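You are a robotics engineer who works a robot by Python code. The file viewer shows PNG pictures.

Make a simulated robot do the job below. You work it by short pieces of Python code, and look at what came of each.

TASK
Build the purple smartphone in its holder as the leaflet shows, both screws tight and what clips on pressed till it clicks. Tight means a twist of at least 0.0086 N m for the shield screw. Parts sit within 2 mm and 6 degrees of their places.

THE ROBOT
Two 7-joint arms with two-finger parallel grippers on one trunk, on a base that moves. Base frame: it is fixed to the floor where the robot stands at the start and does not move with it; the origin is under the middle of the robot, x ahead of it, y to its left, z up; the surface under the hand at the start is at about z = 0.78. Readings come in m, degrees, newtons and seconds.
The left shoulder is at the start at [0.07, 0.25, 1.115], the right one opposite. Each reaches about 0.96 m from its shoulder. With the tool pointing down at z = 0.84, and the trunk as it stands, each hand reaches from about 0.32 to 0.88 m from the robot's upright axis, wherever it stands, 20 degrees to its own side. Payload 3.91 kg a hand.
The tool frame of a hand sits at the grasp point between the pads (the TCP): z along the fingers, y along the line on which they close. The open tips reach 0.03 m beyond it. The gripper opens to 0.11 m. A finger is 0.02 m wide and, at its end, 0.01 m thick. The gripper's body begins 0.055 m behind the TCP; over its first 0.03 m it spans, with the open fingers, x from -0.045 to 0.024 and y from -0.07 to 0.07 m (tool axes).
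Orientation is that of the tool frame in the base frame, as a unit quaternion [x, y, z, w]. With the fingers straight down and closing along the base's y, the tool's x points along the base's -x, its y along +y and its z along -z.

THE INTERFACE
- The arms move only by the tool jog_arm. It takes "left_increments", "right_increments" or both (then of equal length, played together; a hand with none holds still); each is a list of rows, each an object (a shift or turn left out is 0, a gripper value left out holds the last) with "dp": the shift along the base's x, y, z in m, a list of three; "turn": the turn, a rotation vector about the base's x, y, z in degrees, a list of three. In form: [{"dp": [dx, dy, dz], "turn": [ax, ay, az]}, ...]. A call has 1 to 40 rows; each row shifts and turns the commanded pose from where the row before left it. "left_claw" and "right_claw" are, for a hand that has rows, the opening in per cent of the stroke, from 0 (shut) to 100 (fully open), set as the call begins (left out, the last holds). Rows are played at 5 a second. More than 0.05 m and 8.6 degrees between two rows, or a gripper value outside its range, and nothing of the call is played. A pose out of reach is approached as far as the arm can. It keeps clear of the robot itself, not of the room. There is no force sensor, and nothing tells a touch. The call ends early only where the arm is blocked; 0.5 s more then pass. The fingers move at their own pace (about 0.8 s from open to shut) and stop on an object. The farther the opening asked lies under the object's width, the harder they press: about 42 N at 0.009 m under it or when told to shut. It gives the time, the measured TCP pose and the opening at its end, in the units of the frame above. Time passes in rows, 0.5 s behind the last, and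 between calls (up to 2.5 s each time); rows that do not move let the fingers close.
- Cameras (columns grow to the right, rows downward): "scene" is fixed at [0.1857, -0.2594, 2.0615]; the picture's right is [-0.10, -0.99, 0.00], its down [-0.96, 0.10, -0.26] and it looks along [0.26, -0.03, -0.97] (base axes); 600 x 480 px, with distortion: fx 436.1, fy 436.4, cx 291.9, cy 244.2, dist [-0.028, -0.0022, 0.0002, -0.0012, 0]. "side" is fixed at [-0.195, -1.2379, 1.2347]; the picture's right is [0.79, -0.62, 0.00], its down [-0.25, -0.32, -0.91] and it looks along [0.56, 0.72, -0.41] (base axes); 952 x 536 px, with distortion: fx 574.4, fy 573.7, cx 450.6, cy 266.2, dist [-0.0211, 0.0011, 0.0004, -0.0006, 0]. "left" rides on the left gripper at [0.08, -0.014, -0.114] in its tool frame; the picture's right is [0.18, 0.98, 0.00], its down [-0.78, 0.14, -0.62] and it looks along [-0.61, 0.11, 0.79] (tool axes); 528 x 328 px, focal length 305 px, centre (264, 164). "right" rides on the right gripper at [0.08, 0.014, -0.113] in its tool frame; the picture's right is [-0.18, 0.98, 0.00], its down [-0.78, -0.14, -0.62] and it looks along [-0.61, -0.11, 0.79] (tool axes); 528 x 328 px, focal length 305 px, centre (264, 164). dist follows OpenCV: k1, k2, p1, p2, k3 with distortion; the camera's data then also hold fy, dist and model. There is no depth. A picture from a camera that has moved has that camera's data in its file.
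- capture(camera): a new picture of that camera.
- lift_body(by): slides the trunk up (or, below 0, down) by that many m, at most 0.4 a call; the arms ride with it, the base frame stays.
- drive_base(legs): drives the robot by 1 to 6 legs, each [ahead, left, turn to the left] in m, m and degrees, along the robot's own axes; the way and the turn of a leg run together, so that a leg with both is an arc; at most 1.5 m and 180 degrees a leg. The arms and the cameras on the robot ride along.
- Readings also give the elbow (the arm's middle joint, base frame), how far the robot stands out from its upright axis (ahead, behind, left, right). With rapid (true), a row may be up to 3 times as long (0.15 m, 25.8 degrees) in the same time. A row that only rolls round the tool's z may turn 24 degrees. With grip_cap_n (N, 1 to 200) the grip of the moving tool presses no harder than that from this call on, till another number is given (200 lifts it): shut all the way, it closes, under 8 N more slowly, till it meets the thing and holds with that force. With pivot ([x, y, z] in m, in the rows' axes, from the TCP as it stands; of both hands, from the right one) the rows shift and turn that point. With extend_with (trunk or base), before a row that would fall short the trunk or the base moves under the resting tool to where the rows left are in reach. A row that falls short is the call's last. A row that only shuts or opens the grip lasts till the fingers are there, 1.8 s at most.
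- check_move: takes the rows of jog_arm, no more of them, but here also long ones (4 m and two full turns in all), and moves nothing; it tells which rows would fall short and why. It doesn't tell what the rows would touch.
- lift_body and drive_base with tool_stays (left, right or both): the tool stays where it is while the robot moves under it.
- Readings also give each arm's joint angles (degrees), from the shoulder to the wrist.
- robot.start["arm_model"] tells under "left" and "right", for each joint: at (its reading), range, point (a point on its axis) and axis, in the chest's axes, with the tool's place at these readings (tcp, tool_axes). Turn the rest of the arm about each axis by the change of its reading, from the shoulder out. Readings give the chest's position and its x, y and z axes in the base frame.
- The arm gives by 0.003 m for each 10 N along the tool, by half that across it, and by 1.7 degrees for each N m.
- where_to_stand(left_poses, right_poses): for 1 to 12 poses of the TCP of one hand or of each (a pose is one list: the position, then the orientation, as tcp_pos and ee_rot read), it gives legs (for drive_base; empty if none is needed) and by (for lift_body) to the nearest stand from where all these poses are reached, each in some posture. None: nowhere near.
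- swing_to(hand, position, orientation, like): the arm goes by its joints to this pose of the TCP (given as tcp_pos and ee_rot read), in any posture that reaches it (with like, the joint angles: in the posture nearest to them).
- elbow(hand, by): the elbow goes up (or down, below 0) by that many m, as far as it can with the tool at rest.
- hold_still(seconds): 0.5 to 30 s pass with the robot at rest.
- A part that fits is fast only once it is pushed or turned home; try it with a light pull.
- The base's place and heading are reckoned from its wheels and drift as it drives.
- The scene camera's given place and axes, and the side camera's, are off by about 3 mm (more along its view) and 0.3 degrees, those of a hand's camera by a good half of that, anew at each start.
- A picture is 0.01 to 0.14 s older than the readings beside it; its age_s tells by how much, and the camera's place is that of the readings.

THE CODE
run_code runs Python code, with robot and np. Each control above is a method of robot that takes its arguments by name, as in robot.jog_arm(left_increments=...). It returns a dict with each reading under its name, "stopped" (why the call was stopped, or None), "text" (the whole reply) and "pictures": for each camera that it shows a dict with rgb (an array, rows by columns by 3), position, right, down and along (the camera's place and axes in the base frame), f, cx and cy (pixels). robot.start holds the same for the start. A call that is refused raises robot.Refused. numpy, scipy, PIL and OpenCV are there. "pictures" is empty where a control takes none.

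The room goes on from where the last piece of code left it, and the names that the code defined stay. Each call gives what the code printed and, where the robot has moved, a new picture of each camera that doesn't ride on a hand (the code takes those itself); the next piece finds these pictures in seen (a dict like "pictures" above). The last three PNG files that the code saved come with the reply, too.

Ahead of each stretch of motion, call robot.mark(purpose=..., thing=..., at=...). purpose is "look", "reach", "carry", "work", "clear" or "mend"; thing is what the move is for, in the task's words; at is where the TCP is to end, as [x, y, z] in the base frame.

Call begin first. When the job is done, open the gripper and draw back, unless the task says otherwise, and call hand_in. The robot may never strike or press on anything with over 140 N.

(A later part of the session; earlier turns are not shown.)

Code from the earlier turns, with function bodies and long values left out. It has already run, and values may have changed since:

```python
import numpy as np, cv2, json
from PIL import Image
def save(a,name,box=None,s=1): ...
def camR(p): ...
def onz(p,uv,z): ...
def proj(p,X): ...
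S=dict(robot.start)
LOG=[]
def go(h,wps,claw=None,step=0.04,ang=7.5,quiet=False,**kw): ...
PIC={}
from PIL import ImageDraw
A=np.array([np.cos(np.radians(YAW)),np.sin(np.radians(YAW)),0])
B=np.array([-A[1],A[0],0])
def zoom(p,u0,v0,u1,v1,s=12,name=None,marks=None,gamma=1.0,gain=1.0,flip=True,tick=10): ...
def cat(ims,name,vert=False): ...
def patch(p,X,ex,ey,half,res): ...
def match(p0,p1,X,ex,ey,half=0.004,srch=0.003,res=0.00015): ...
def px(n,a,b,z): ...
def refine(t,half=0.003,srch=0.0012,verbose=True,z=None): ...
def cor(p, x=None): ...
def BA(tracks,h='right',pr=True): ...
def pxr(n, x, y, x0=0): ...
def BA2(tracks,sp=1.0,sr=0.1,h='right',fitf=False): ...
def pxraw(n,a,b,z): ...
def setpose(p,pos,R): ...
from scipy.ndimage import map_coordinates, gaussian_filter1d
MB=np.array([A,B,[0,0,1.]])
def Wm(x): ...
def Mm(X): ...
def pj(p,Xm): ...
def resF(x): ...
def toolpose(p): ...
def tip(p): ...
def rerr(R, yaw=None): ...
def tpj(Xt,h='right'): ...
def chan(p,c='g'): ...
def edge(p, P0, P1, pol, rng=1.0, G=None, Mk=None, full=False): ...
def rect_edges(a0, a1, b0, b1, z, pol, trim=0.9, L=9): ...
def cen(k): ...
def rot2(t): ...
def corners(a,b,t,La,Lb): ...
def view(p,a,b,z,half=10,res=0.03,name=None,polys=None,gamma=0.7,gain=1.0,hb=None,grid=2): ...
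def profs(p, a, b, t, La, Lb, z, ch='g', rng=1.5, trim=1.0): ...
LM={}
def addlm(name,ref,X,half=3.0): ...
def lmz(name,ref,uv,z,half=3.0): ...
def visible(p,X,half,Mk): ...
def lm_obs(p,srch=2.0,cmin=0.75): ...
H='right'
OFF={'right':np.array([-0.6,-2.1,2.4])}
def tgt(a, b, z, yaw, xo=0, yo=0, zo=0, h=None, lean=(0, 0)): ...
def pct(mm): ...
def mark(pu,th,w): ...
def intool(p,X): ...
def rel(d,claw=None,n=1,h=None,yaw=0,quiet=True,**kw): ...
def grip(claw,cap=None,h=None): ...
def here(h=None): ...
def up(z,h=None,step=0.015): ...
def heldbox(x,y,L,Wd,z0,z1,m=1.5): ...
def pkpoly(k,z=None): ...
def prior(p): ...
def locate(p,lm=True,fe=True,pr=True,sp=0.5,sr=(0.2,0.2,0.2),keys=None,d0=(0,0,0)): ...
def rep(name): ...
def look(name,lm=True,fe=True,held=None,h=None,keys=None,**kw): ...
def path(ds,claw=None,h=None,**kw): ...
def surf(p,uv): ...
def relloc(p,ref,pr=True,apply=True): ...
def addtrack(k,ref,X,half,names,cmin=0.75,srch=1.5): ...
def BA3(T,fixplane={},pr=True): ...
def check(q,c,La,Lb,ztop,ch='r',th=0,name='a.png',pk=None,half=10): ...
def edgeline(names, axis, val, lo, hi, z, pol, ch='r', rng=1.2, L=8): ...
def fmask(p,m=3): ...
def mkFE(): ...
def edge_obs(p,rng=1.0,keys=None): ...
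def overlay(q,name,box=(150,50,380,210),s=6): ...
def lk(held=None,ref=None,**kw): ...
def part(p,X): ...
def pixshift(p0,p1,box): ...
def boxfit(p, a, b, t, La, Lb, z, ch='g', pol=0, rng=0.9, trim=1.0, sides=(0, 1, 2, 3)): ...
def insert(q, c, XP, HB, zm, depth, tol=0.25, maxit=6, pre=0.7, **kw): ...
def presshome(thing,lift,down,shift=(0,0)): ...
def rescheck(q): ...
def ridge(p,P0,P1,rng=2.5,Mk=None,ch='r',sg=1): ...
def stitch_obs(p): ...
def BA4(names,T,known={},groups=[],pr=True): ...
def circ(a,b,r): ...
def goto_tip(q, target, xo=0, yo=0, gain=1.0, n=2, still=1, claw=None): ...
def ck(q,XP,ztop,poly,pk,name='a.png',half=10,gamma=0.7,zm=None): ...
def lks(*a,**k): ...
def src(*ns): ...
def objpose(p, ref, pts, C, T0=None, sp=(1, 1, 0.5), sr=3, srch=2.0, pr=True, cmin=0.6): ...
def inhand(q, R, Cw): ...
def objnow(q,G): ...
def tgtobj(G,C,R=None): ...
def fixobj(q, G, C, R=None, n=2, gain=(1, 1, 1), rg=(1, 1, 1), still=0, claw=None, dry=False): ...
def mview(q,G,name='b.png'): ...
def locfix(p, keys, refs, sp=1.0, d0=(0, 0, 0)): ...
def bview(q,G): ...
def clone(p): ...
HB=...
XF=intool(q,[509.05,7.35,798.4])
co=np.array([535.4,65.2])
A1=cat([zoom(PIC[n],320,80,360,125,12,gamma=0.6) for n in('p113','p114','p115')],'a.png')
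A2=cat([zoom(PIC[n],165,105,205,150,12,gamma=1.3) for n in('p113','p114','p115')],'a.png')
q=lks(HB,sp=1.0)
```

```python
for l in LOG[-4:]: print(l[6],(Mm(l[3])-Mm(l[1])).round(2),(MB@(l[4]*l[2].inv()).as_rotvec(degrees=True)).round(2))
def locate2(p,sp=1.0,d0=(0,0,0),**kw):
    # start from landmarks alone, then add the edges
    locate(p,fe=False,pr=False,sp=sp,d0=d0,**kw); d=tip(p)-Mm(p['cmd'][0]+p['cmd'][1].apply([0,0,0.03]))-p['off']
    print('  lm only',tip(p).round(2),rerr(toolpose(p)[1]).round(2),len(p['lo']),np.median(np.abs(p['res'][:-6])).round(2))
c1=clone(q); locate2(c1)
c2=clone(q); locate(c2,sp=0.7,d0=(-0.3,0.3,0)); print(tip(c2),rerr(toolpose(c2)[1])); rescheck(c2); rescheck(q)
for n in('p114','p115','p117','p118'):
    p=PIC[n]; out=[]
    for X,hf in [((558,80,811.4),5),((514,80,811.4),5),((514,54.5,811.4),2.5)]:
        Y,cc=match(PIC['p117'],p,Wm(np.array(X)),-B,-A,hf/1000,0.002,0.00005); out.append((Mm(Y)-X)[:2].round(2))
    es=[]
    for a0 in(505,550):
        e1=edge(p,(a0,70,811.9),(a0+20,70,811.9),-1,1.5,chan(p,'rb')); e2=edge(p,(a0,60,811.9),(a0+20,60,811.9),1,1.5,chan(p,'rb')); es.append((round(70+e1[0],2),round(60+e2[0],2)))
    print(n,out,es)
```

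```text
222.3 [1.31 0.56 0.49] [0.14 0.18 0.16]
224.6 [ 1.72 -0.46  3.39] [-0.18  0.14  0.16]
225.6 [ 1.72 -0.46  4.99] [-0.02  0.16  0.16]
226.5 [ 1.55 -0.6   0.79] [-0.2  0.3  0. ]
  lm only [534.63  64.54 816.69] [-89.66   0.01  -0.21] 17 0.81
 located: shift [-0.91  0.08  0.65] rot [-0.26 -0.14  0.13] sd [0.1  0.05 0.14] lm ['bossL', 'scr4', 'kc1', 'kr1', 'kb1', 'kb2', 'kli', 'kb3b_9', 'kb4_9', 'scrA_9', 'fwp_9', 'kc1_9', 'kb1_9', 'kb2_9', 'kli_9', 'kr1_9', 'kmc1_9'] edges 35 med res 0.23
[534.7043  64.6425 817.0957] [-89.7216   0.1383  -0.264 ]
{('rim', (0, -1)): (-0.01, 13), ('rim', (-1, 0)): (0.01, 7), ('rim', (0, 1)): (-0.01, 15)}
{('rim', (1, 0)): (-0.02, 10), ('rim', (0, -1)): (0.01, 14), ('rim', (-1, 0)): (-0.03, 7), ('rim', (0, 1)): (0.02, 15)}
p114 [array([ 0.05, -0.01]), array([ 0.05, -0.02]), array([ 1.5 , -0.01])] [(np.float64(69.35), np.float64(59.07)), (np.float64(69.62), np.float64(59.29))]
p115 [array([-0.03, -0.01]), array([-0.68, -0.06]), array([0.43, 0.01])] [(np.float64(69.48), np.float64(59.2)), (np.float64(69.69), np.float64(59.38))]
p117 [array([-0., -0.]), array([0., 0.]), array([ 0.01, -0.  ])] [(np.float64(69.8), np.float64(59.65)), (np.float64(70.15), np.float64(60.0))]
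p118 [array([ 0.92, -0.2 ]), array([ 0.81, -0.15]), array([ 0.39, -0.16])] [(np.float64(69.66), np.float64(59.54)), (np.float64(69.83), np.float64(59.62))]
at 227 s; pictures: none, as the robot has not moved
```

```python
setpose(q,c2['position'],camR(c2)); q['d']=tip(q)-Mm(q['cmd'][0]+q['cmd'][1].apply([0,0,0.03])); q['eo']=c2['eo']; q['lo']=c2['lo']
cat([view(PIC[n],505,-8,791.3,52,0.11,hb=16,grid=5) for n in('p108','p110','p112','p113')],'a.png')
for n in('p108','p110','p112'):
    print(n); profs(PIC[n],462.5,-9.5,0,4.6,8,791.3,'r',rng=2,trim=0.8)
for n in('p110','p112'):
    print(n); profs(PIC[n],547.2,-9.5,0,4.6,8,791.3,'r',rng=2,trim=0.8)
sc=robot.capture(camera='scene')['pictures']['scene']
def sview(p,a0,a1,b0,b1,z,res=0.4,name='b.png'):
    aa=np.arange(a1,a0,-res); bb=np.arange(b1,b0,-res); Bb,Aa=np.meshgrid(bb,aa); X=Wm(np.c_[Aa.ravel(),Bb.ravel(),np.full(Aa.size,z)])
    uv=proj(p,X).astype('f4'); I=Image.fromarray(cv2.remap(p['rgb'],uv[:,0].reshape(Aa.shape),uv[:,1].reshape(Aa.shape),cv2.INTER_CUBIC)); D=ImageDraw.Draw(I)
    for a in range(int(a0//20+1)*20,int(a1),20): D.line([(0,(a1-a)/res),(8,(a1-a)/res)],fill=(255,255,0)); D.text((10,(a1-a)/res-5),str(a),fill=(255,255,0))
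    for b in range(int(b0//20+1)*20,int(b1),20): D.line([((b1-b)/res,0),((b1-b)/res,8)],fill=(255,255,0)); D.text(((b1-b)/res-8,10),str(b),fill=(255,255,0))
    I.save(name); return I
sview(sc,430,780,-150,300,796)
```

```text
p108
   +a slope -0.26 [(-0.17, 43)]
   -b slope -0.06 [(-0.08, -130)]
   -a slope 0.23 [(0.67, -174)]
   +b slope 0.01 [(0.1, -159)]
p110
   +a slope 0.41 [(0.1, -169), (1.06, 81)]
   -b slope -0.67 [(-0.38, -146)]
   -a slope -0.44 [(0.49, -185)]
   +b slope 0.61 [(0.79, -197)]
p112
   +a slope 0.38 [(-0.08, -121), (0.91, 44)]
   -b slope -0.63 [(-0.08, -140)]
   -a slope -0.41 [(0.7, -124)]
   +b slope 0.58 [(-1.43, -43), (-0.08, -34)]
p110
   +a slope -0.16 [(0.1, -151)]
   -b slope -0.67 [(-0.41, -126)]
   -a slope 0.13 [(0.31, -115)]
   +b slope 0.61 [(0.64, -141)]
p112
   +a slope -0.16 [(0.1, -98)]
   -b slope -0.63 [(-0.2, -118)]
   -a slope 0.13 [(0.31, -94)]
   +b slope 0.58 [(-1.67, -54), (0.46, 14), (1.42, -14)]
at 227 s; pictures: a.png, b.png
```

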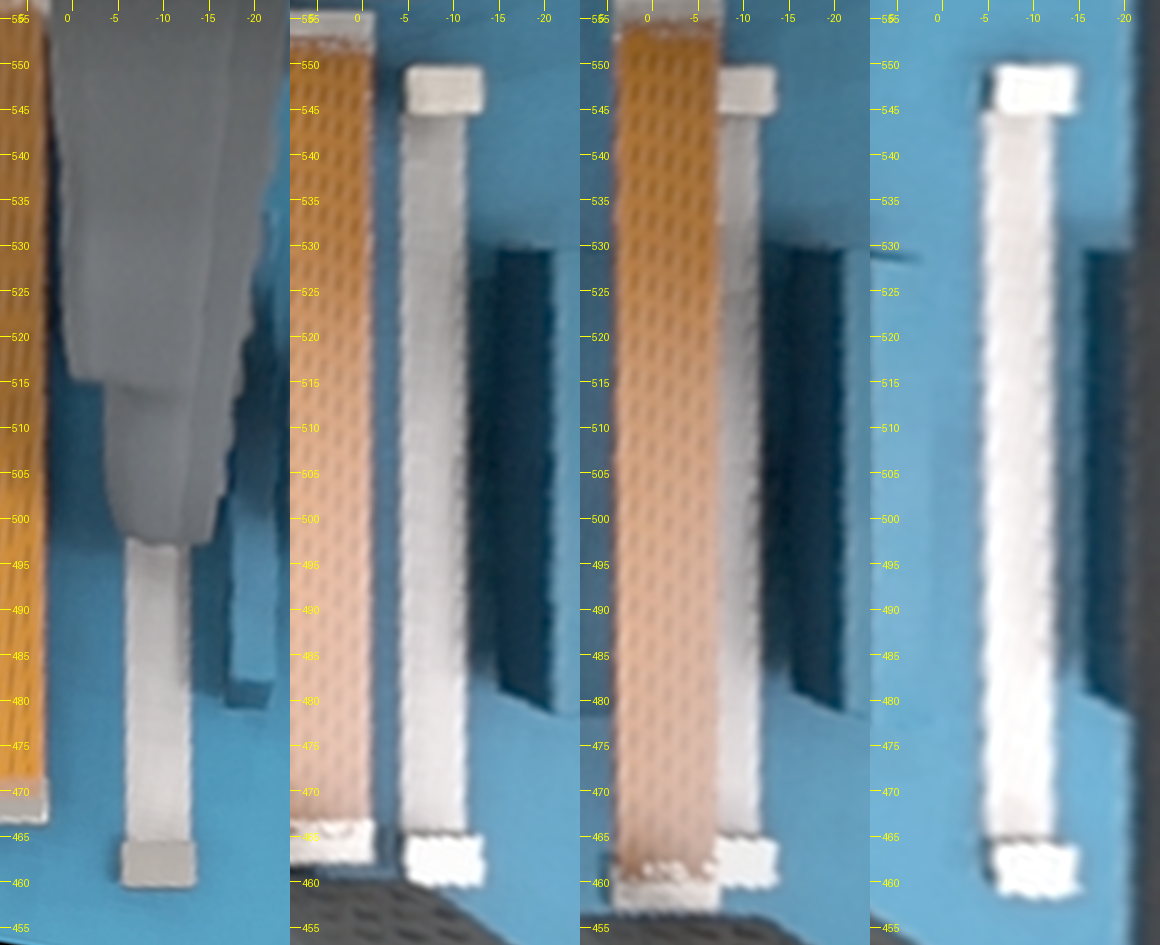

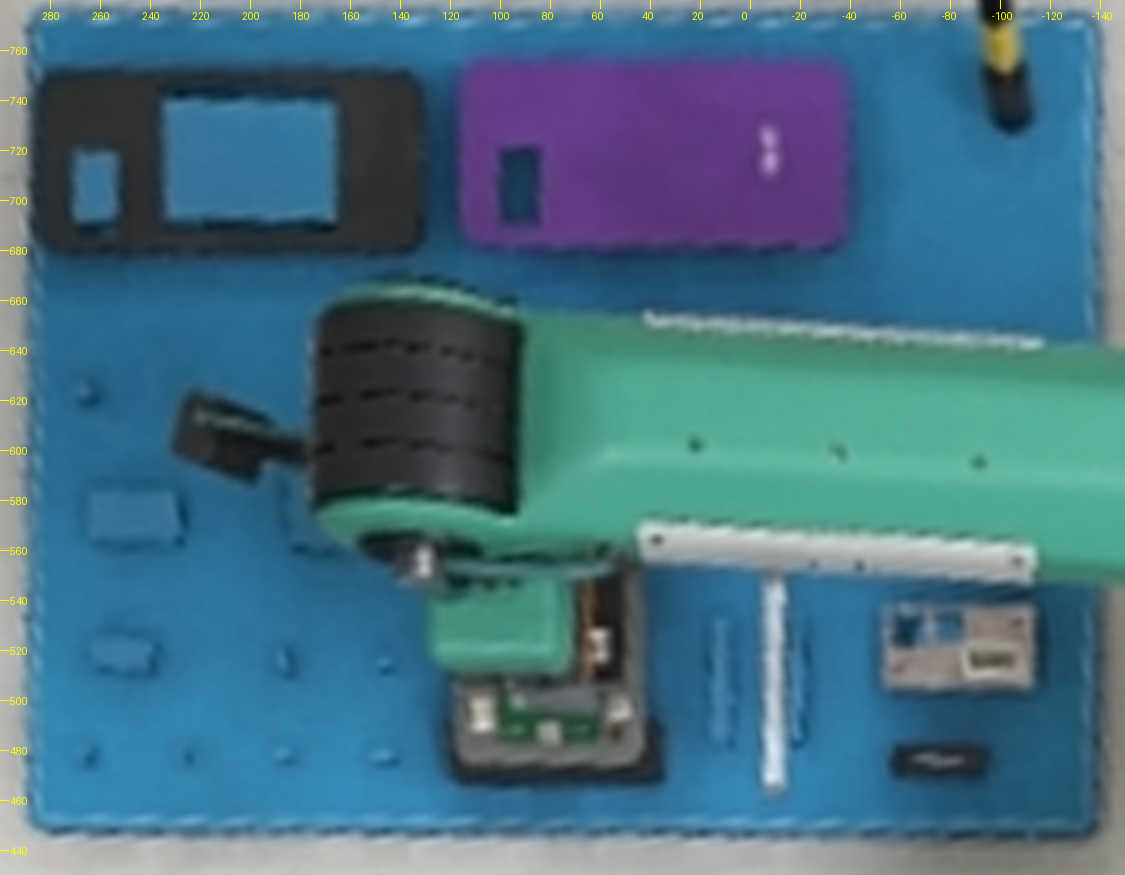

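```python
for k in('fwp_9',): LM.pop(k,None)
OFF[H]=np.array([2.7,-1.5,1.2])
w=tgt(547.1,-9.35,794,-180,-5,0)
mark('mend','white flex cable',tgt(547.1,-9.35,789,-180,-5,0))
go(H,[tgt(537,55,826,-100),tgt(548,-3,822,-168,-5,0),tgt(547.1,-9.35,806,-180,-5,0)+(0.018,),w+(0.012,)],claw=pct(14))
q=lks(None,sp=1.3); print([l[0] for l in q['lo']]); rescheck(q)
save(q['rgb'],'a.png',s=2)
view(q,547.1,-9.35,790.9,14,0.04,'b.png',[corners(547.1,-9.35,0,5,8)])
```

```text
right t 230.4 pos [ 0.5347 -0.1379  0.8236] err mm [3.  0.8 0.8] rot err [ 0.33 -0.16  0.25] gap 0.027 stopped None
  p119 tip [550.88  -7.28 793.73] yaw,lean [-179.87   -0.44    0.43] slack [-1.22  2.07 -0.27] lm 13 edges 29 res 0.69
['sh1', 'sh2', 'scr2', 'bar1', 'bar2', 'bossR', 'bossL', 'kb2', 'kli', 'kb4_9', 'kb2_9', 'kli_9', 'kmc1_9']
{('rim', (1, 0)): (0.07, 3), ('rim', (0, -1)): (-0.0, 15), ('rim', (0, 1)): (-0.02, 11)}
at 231 s; pictures: scene, side, a.png, b.png
```

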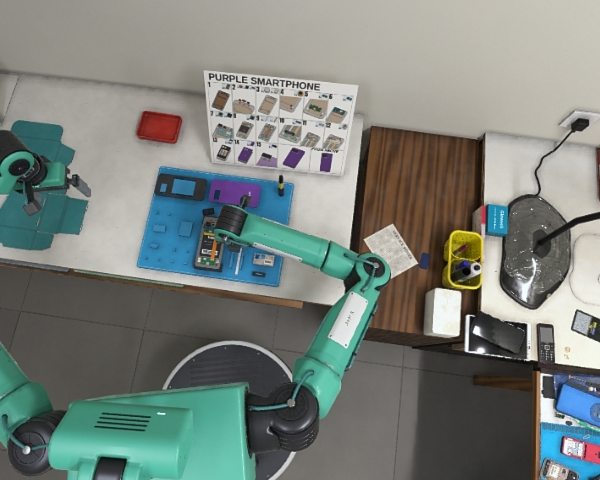

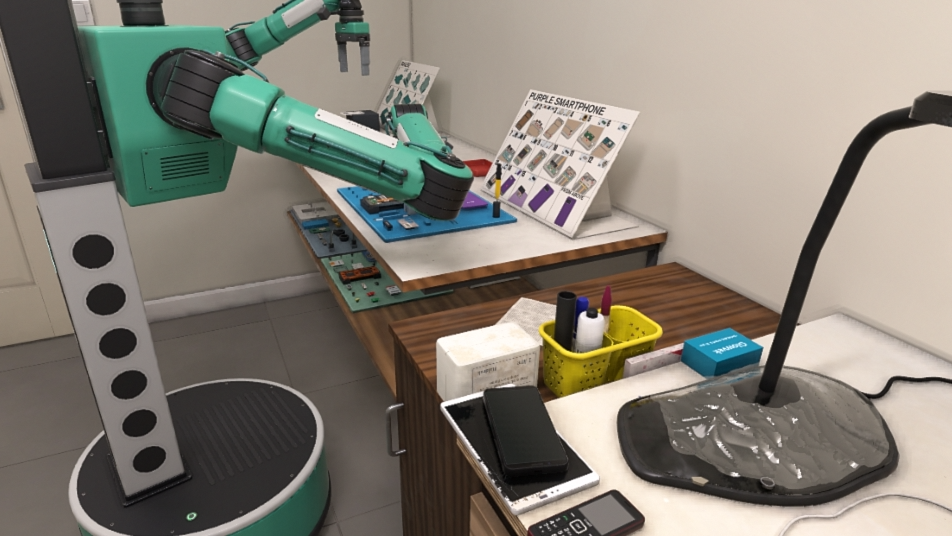

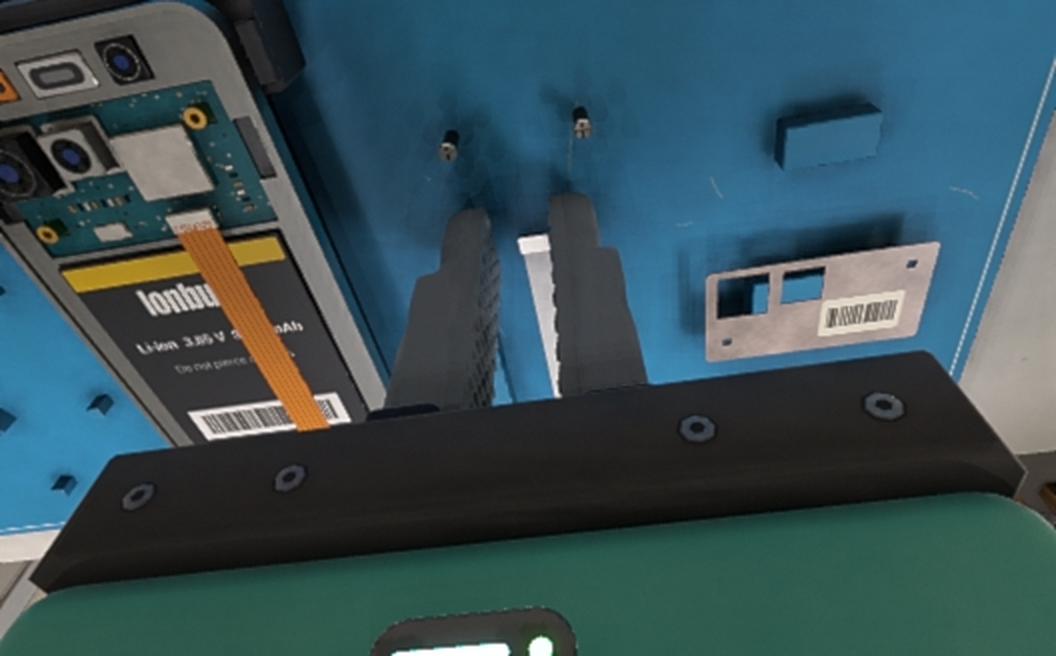

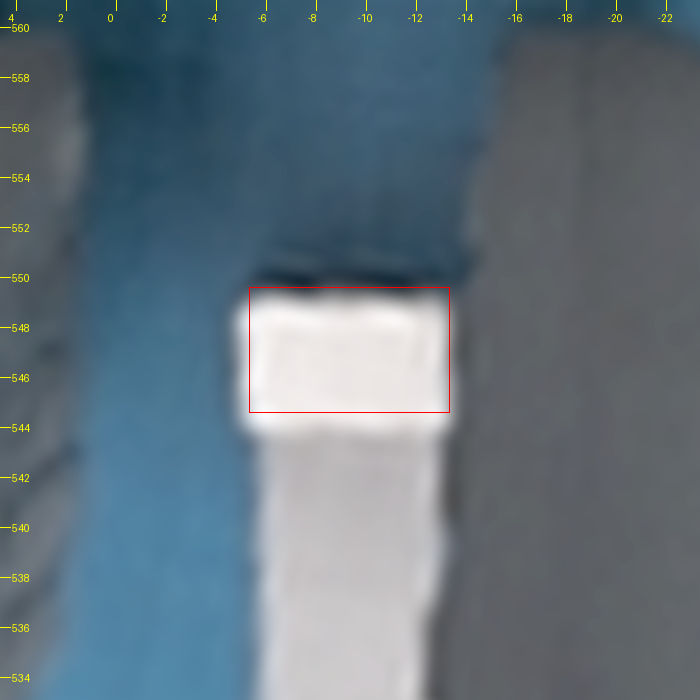

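```python
print(S['right_finger_gap'],S['right_elbow'],S['right_joint angles'])
for nm,uv in(('scrA',(224.5,76)),('scrB',(291.5,64))): addlm(nm+'_18','p119',Mm(onz(q,uv,0.7975)),2.5)
addlm('blk_18','p119',Mm(onz(q,(393,66),0.7948)),4)
OFF[H]=q['d'].copy()
goto_tip(q,[546.8,-9.2,789.4],-5,0,n=2,still=0,claw=pct(11.2))
q=lks(None,sp=0.6); pre=q; e=np.array([546.8,-9.2,789.4])-part(q,[-5,0,30]); print(e,S['right_finger_gap'])
if abs(e[1])<0.7 and abs(e[2])<0.35:
    grip(pct(6.2),6)
    q=lks(None,sp=0.5,d0=q['d']-OFF[H])
cat([view(p,541,-9.35,790.9,20,0.05,polys=[corners(546.6,-9.2,0,5,8)],hb=12) for p in(pre,q)],'b.png')
```

```text
0.0148 [0.3712, -0.4686, 0.9651] [62.0, 36.1, -70.2, 108.5, -110.5, 98.6, 80.6]
  p120 tip [551.05  -9.05 789.5 ] yaw,lean [-179.93   -0.5     0.33] slack [-0.75  0.14  0.14] lm 15 edges 29 res 0.57
[ 0.7451 -0.1469 -0.1467] 0.0102
 gap 0.0073 t 233.4
  p121 tip [550.99  -9.73 789.34] yaw,lean [-179.93   -0.33    0.32] slack [-0.81 -0.54 -0.02] lm 14 edges 29 res 0.47
at 234 s; pictures: scene, side, b.png
```

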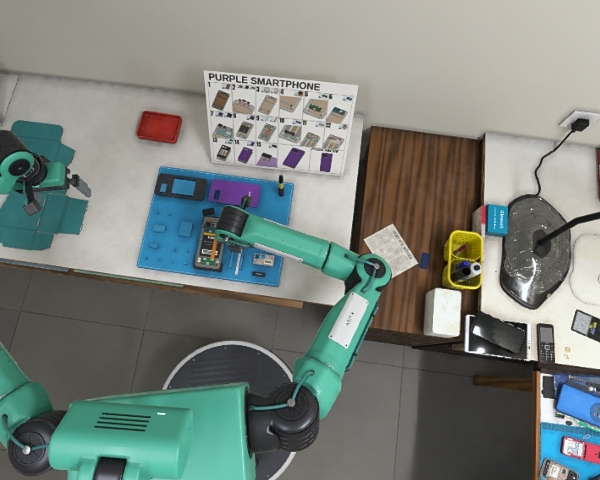

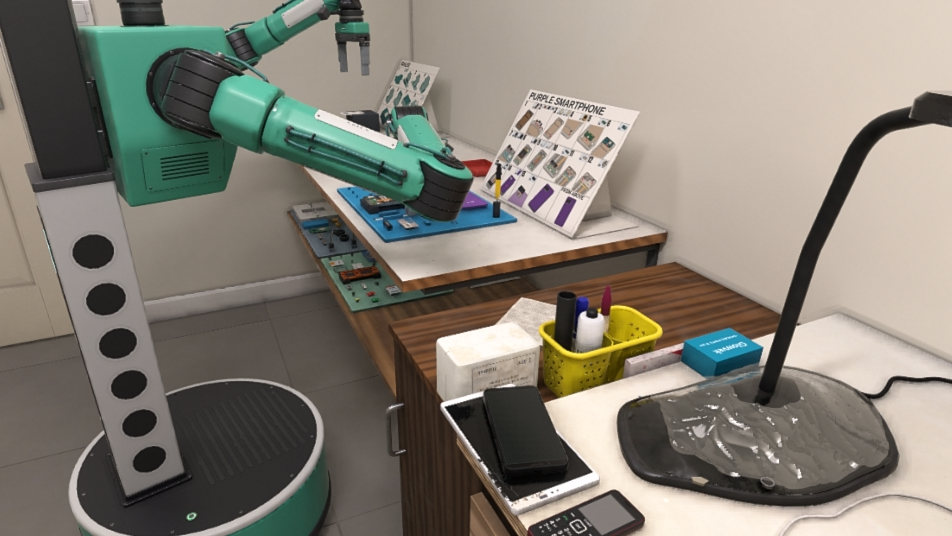

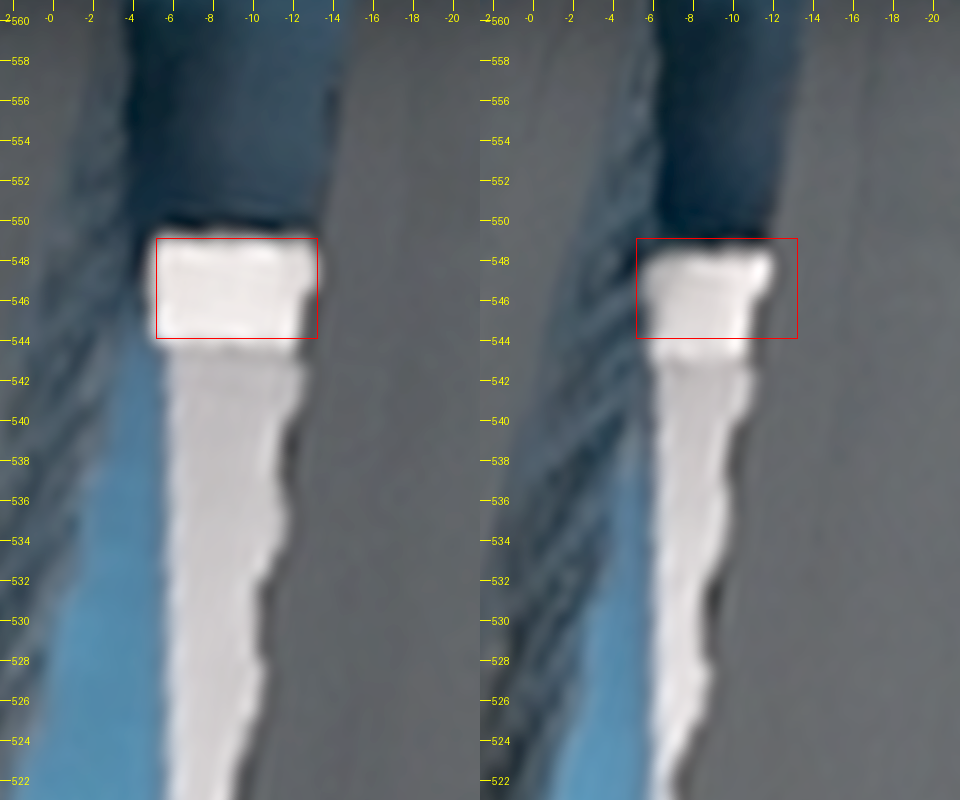

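```python
q0=q
path([(0,0,4),(0,0,9),(0,2,10)])
q=lks(None,sp=1.0); print(pixshift(q0,q,(256,114,268,135)),S['right_finger_gap'])
cat([zoom(p,235,95,290,205,6,gamma=0.9) for p in(q0,q)],'a.png')
sc=robot.capture(camera='scene')['pictures']['scene']; sd_=robot.capture(camera='side')['pictures']['side']
cat([zoom(sc,200,215,280,290,8,flip=False),zoom(sd_,350,170,450,245,8,flip=False)],'b.png')
```

```text
p122 tip [551.18  -7.57 811.84] yaw,lean [-179.9    -0.44    0.37] slack [-0.62 -0.39 -0.52] lm 18 edges 37 res 0.5
(np.float64(0.0), np.float64(0.25), 0.87) 0.0069
at 235 s; pictures: scene, side, a.png, b.png
```

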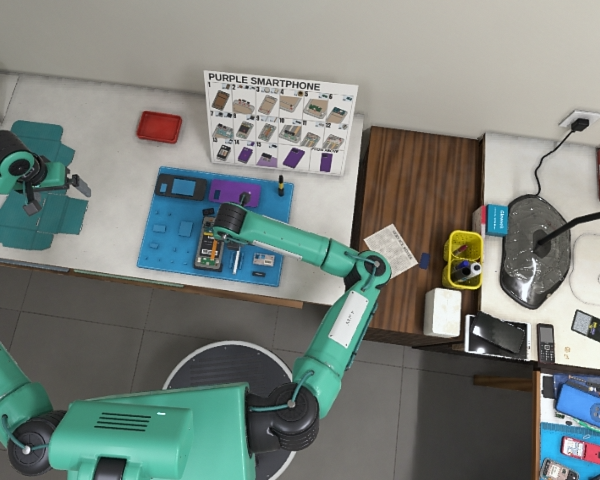

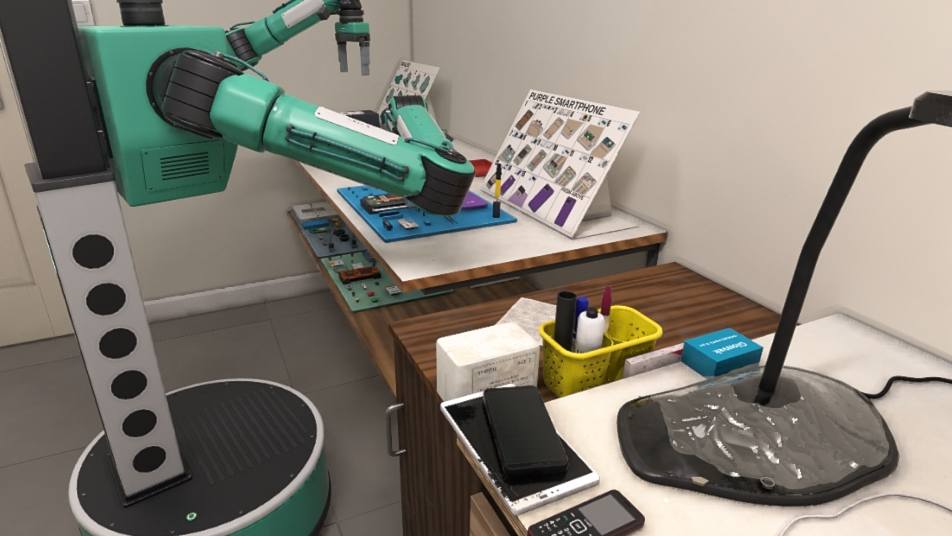

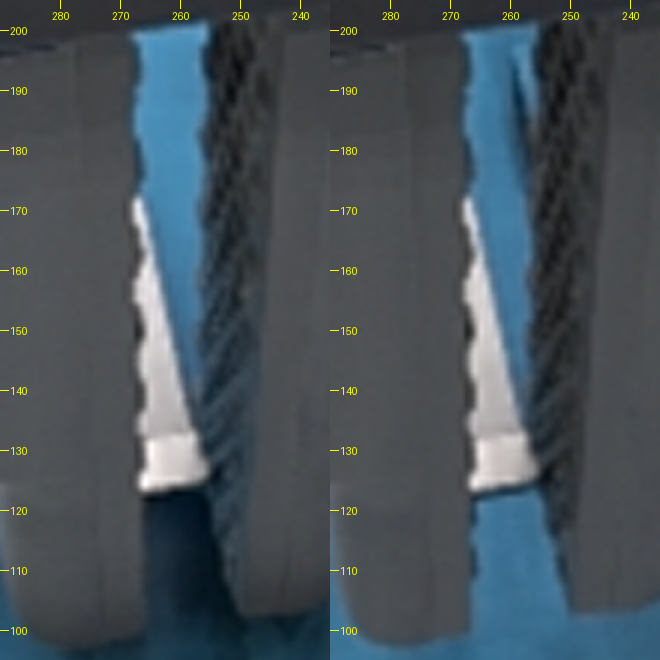

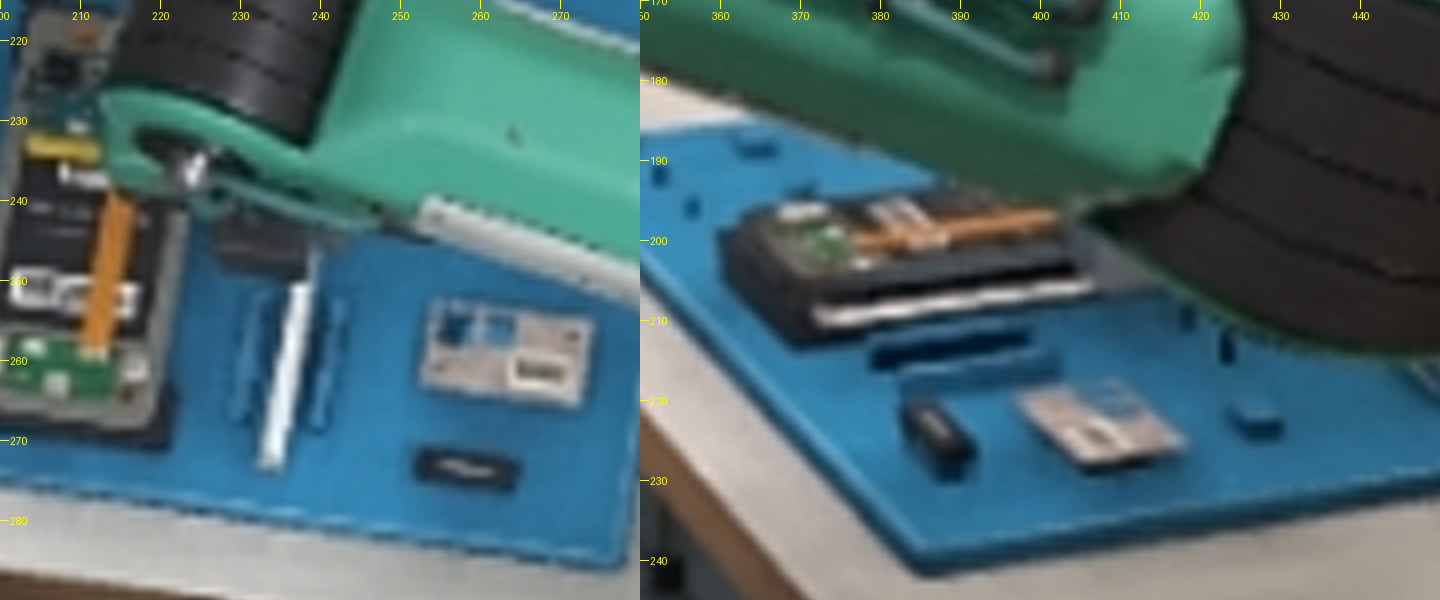

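```python
XW=np.array([-4.8,0,28.0])
OFF[H]=np.array([3.2,-1.0,1.5])
mark('mend','white flex cable',tgt(536,166,795,0,-4.8,0))
go(H,[tgt(546,10,828,-165,-4.8,0)+(0.016,),tgt(538,150,830,-15,-4.8,0),tgt(536,166,816,0,-4.8,0)+(0.016,),tgt(536,166,803,0,-4.8,0)+(0.013,)],ang=8.4)
q=lks(None,sp=1.3); print([l[0] for l in q['lo']]); rescheck(q)
save(q['rgb'],'a.png',s=2)
view(q,555,166,796.1,65,0.14,'b.png',hb=45,grid=10)
sc=robot.capture(camera='scene')['pictures']['scene']; sd_=robot.capture(camera='side')['pictures']['side']
cat([zoom(sc,150,195,230,270,8,flip=False),zoom(sd_,340,150,440,225,8,flip=False)],'c.png')
```

```text
right t 240.4 pos [0.5534 0.0377 0.8329] err mm [0.8 1.5 1.4] rot err [-0.34  0.04 -0.09] gap 0.0069 stopped None
  p123 tip [530.81 167.3  802.74] yaw,lean [-0.15  0.28 -0.19] slack [-0.39  1.3  -0.26] lm 16 edges 35 res 0.28
['scr3', 'kc1', 'kusb', 'kr1', 'kb1', 'kb2', 'kli', 'kb3b_9', 'kb4_9', 'kr2_9', 'scrA_9', 'kc1_9', 'kb1_9', 'kb2_9', 'kli_9', 'kr1_9']
{('rim', (0, -1)): (-0.02, 12), ('rim', (-1, 0)): (0.02, 6), ('rim', (0, 1)): (-0.0, 17)}
at 241 s; pictures: scene, side, a.png, b.png, c.png
```

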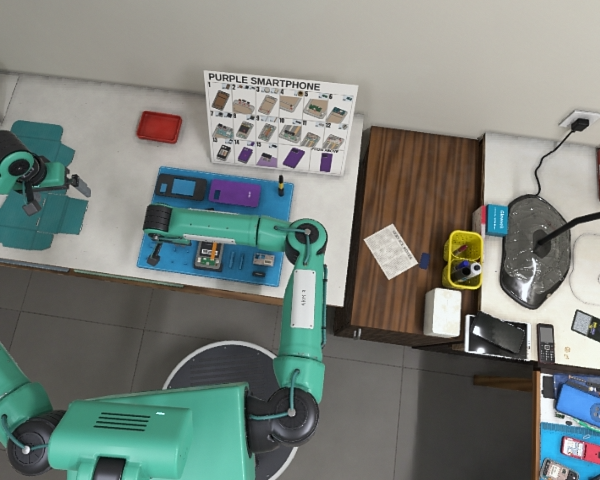

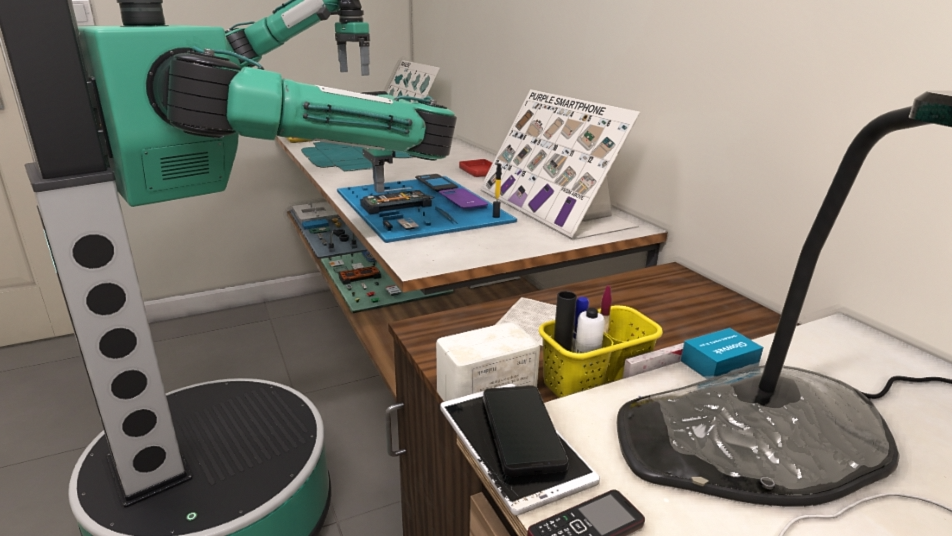

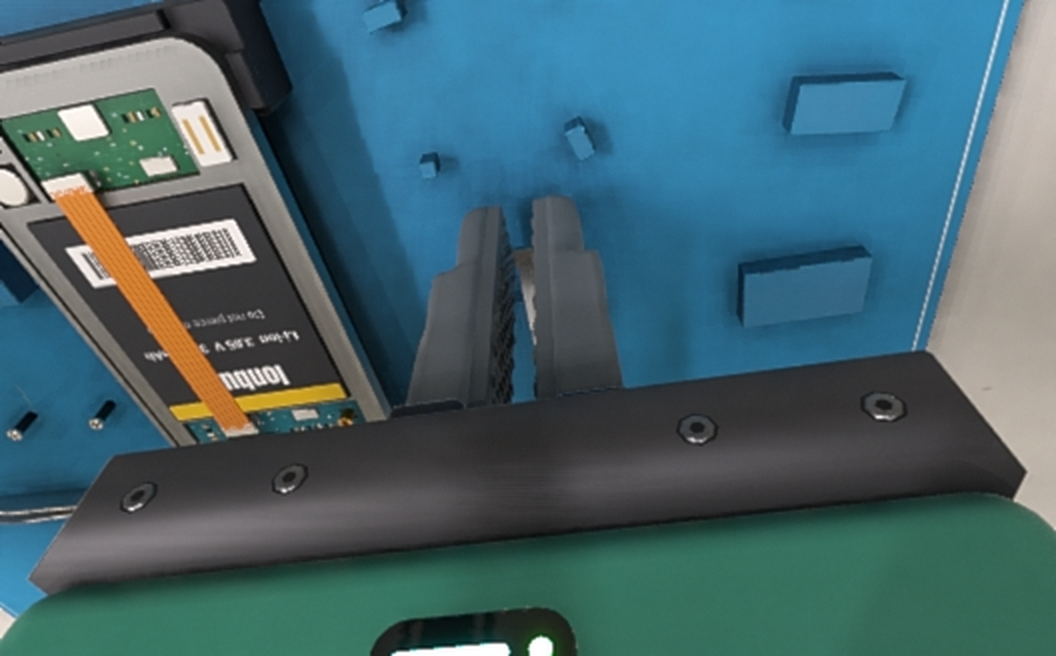

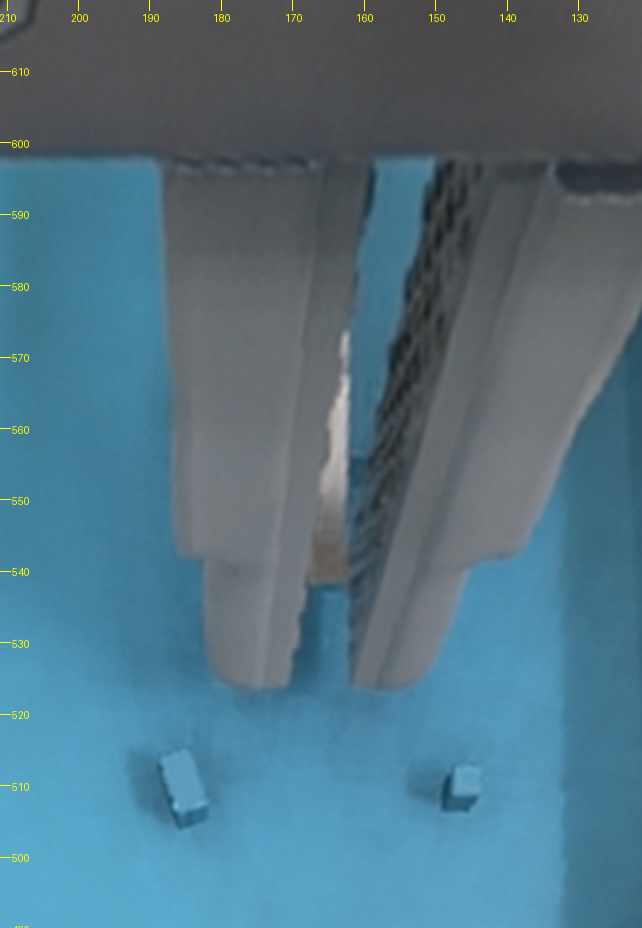

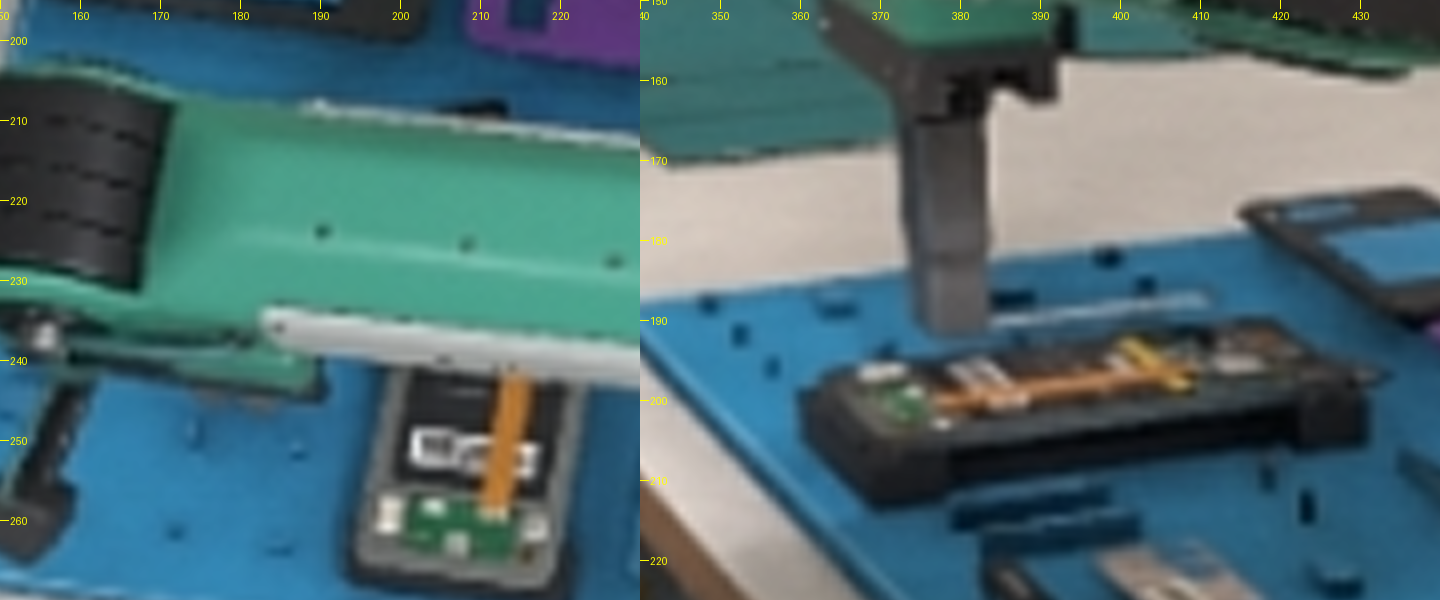

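```python
ims=[]
for n in('p123','p122','p105','p106'):
    I=view(PIC[n],578,165,796.1,36,0.14,hb=28,grid=5,gamma=1.0,gain=1.5); ims.append(I)
cat(ims,'a.png')
G_=chan(q,'g'); aa=np.arange(545,597,0.5)
bb=np.interp(aa,[545,556,570,596],[161.5,161,159.3,155.2]); uv=pj(q,np.c_[aa,bb,np.full(len(aa),796.1)])
print(np.c_[aa,map_coordinates(G_,[uv[:,1],uv[:,0]],order=1).round(0)][::2].tolist())
view(q,568,246,796.1,22,0.08,'b.png',hb=30,grid=5)
```

```text
[[545.0, 51.0], [546.0, 49.0], [547.0, 41.0], [548.0, 50.0], [549.0, 56.0], [550.0, 53.0], [551.0, 56.0], [552.0, 45.0], [553.0, 39.0], [554.0, 42.0], [555.0, 39.0], [556.0, 47.0], [557.0, 63.0], [558.0, 62.0], [559.0, 66.0], [560.0, 66.0], [561.0, 66.0], [562.0, 65.0], [563.0, 65.0], [564.0, 64.0], [565.0, 64.0], [566.0, 64.0], [567.0, 66.0], [568.0, 68.0], [569.0, 68.0], [570.0, 68.0], [571.0, 68.0], [572.0, 68.0], [573.0, 69.0], [574.0, 69.0], [575.0, 71.0], [576.0, 71.0], [577.0, 71.0], [578.0, 71.0], [579.0, 72.0], [580.0, 72.0], [581.0, 72.0], [582.0, 72.0], [583.0, 72.0], [584.0, 73.0], [585.0, 71.0], [586.0, 71.0], [587.0, 72.0], [588.0, 72.0], [589.0, 72.0], [590.0, 73.0], [591.0, 73.0], [592.0, 73.0], [593.0, 74.0], [594.0, 74.0], [595.0, 73.0], [596.0, 75.0]]
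at 241 s; pictures: a.png, b.png
```

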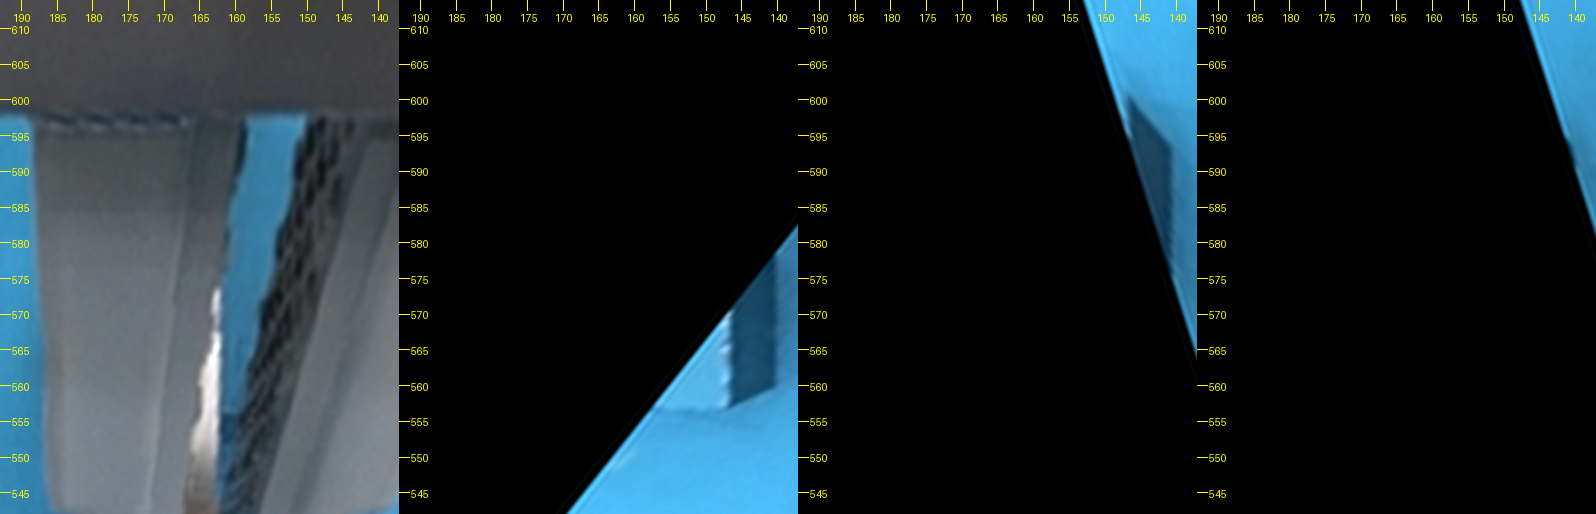

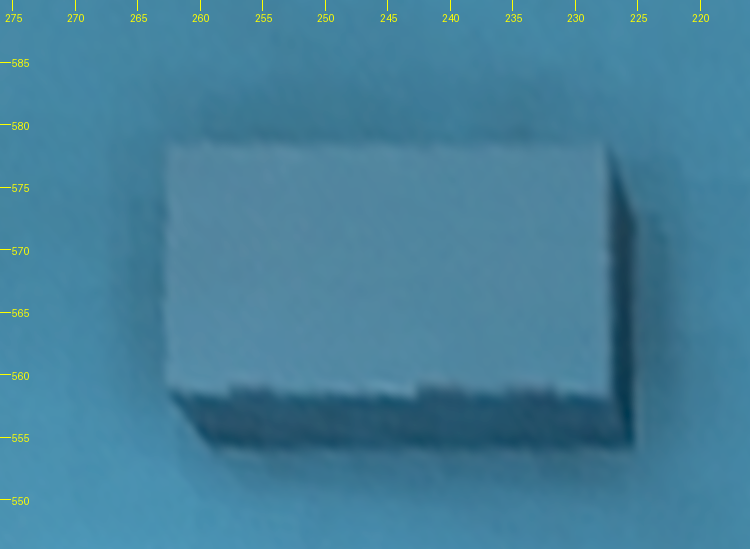

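```python
addlm('pA','p123',Mm(onz(q,(290,71),0.7961)),5); addlm('pB','p123',Mm(onz(q,(214.5,82),0.7961)),4); addlm('pM1','p123',(559,228,796.1),3.5); addlm('pM2','p123',(559,262,796.1),3.5)
OFF[H]=q['d'].copy()
path([(0,-1,-4),(0,0,-2.2),(0,0,-0.9)])
q=lks(None,sp=0.7); q1=q
grip(pct(11.3))
q=lks(None,sp=0.5,d0=q['d']-OFF[H]); q2=q
cat([zoom(p,235,95,290,205,6,gamma=0.7) for p in(PIC['p123'],q1,q2)],'a.png')
view(q,555,166,798.3,35,0.08,'b.png',hb=15,grid=5,gamma=0.6)
```

```text
p124 tip [530.59 165.58 796.02] yaw,lean [-0.18  0.28 -0.12] slack [-0.22 -0.71  0.37] lm 18 edges 31 res 0.28
 gap 0.0108 t 243.3
  p125 tip [530.91 165.29 794.98] yaw,lean [-0.12  0.28 -0.2 ] slack [ 0.1  -1.01 -0.66] lm 18 edges 31 res 0.3
at 244 s; pictures: scene, side, a.png, b.png
```

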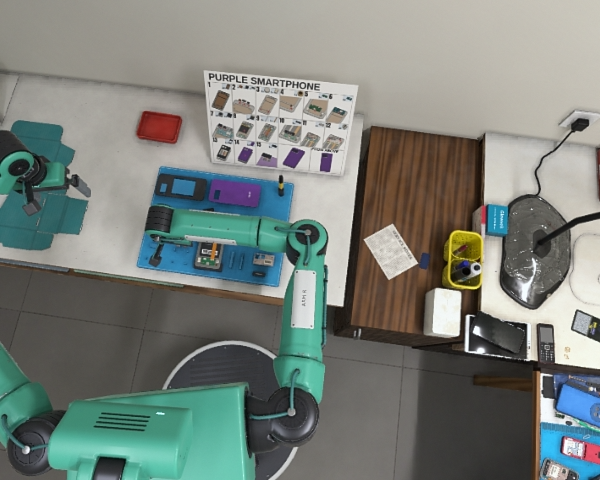

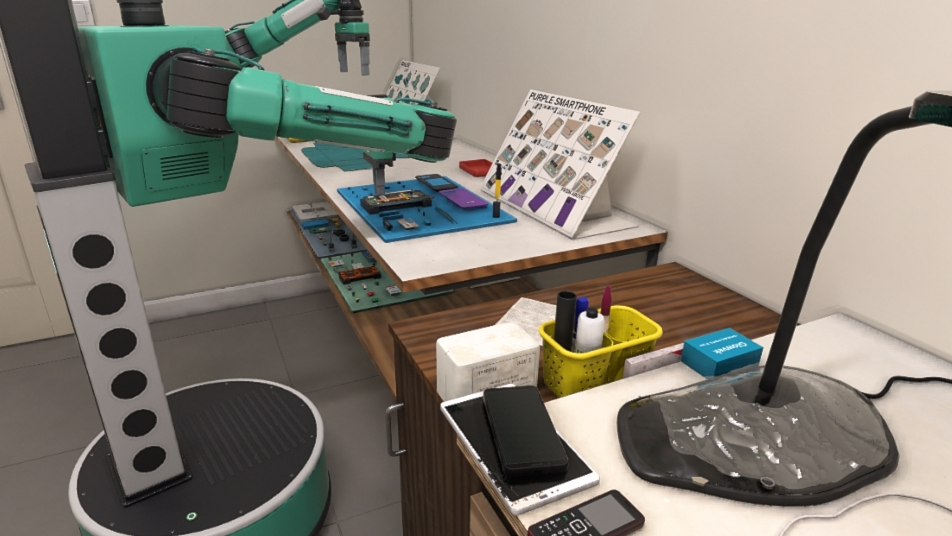

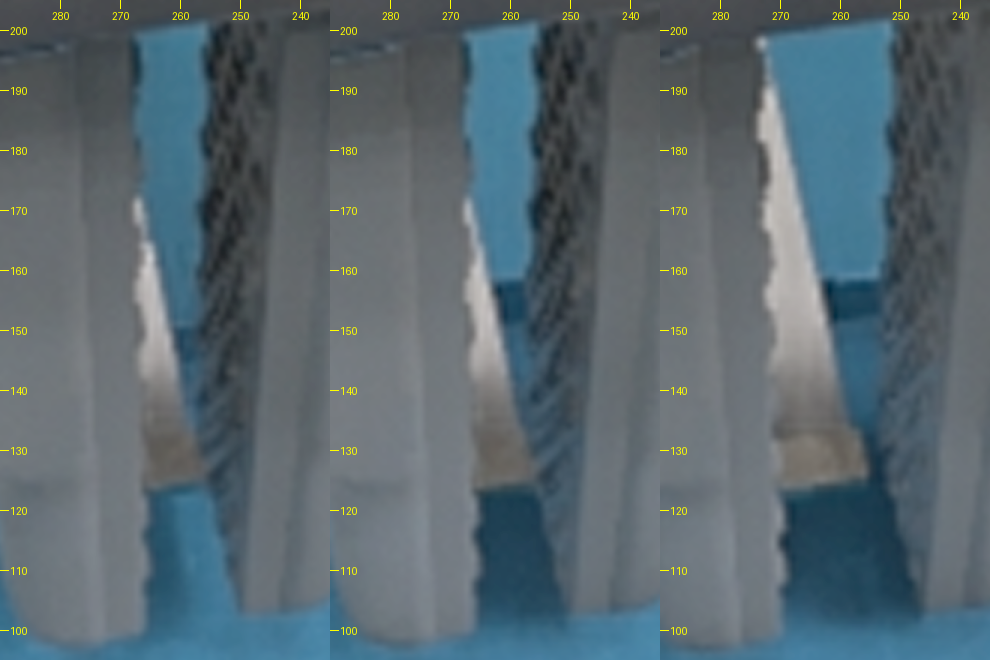

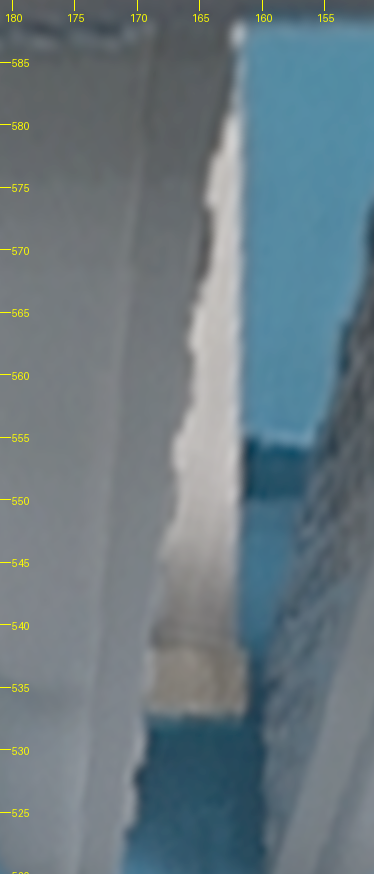

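```python
path([(0,0,-2.5),(0,0,-2.3)])
q=lk(None,sp=0.6,d0=q['d']-OFF[H]); q1=q
grip(pct(6.2),6)
q=lks(None,sp=0.5,d0=q['d']-OFF[H]); q2=q
cat([zoom(p,235,95,290,205,6,gamma=0.7) for p in(q1,q2)],'a.png')
cat([view(p,550,166,798.3,25,0.06,hb=12,grid=5,gamma=0.6) for p in(q1,q2)],'b.png')
```

```text
p126 tip [530.97 165.14 791.09] yaw,lean [-0.13  0.31 -0.22] slack [ 0.16 -1.16  0.25] lm 18 edges 28 res 0.34
 gap 0.0073 t 245.4
  p127 tip [530.51 164.88 790.75] yaw,lean [-0.2   0.13 -0.33] slack [-0.3  -1.42 -0.1 ] lm 18 edges 28 res 0.25
at 246 s; pictures: scene, side, a.png, b.png
```

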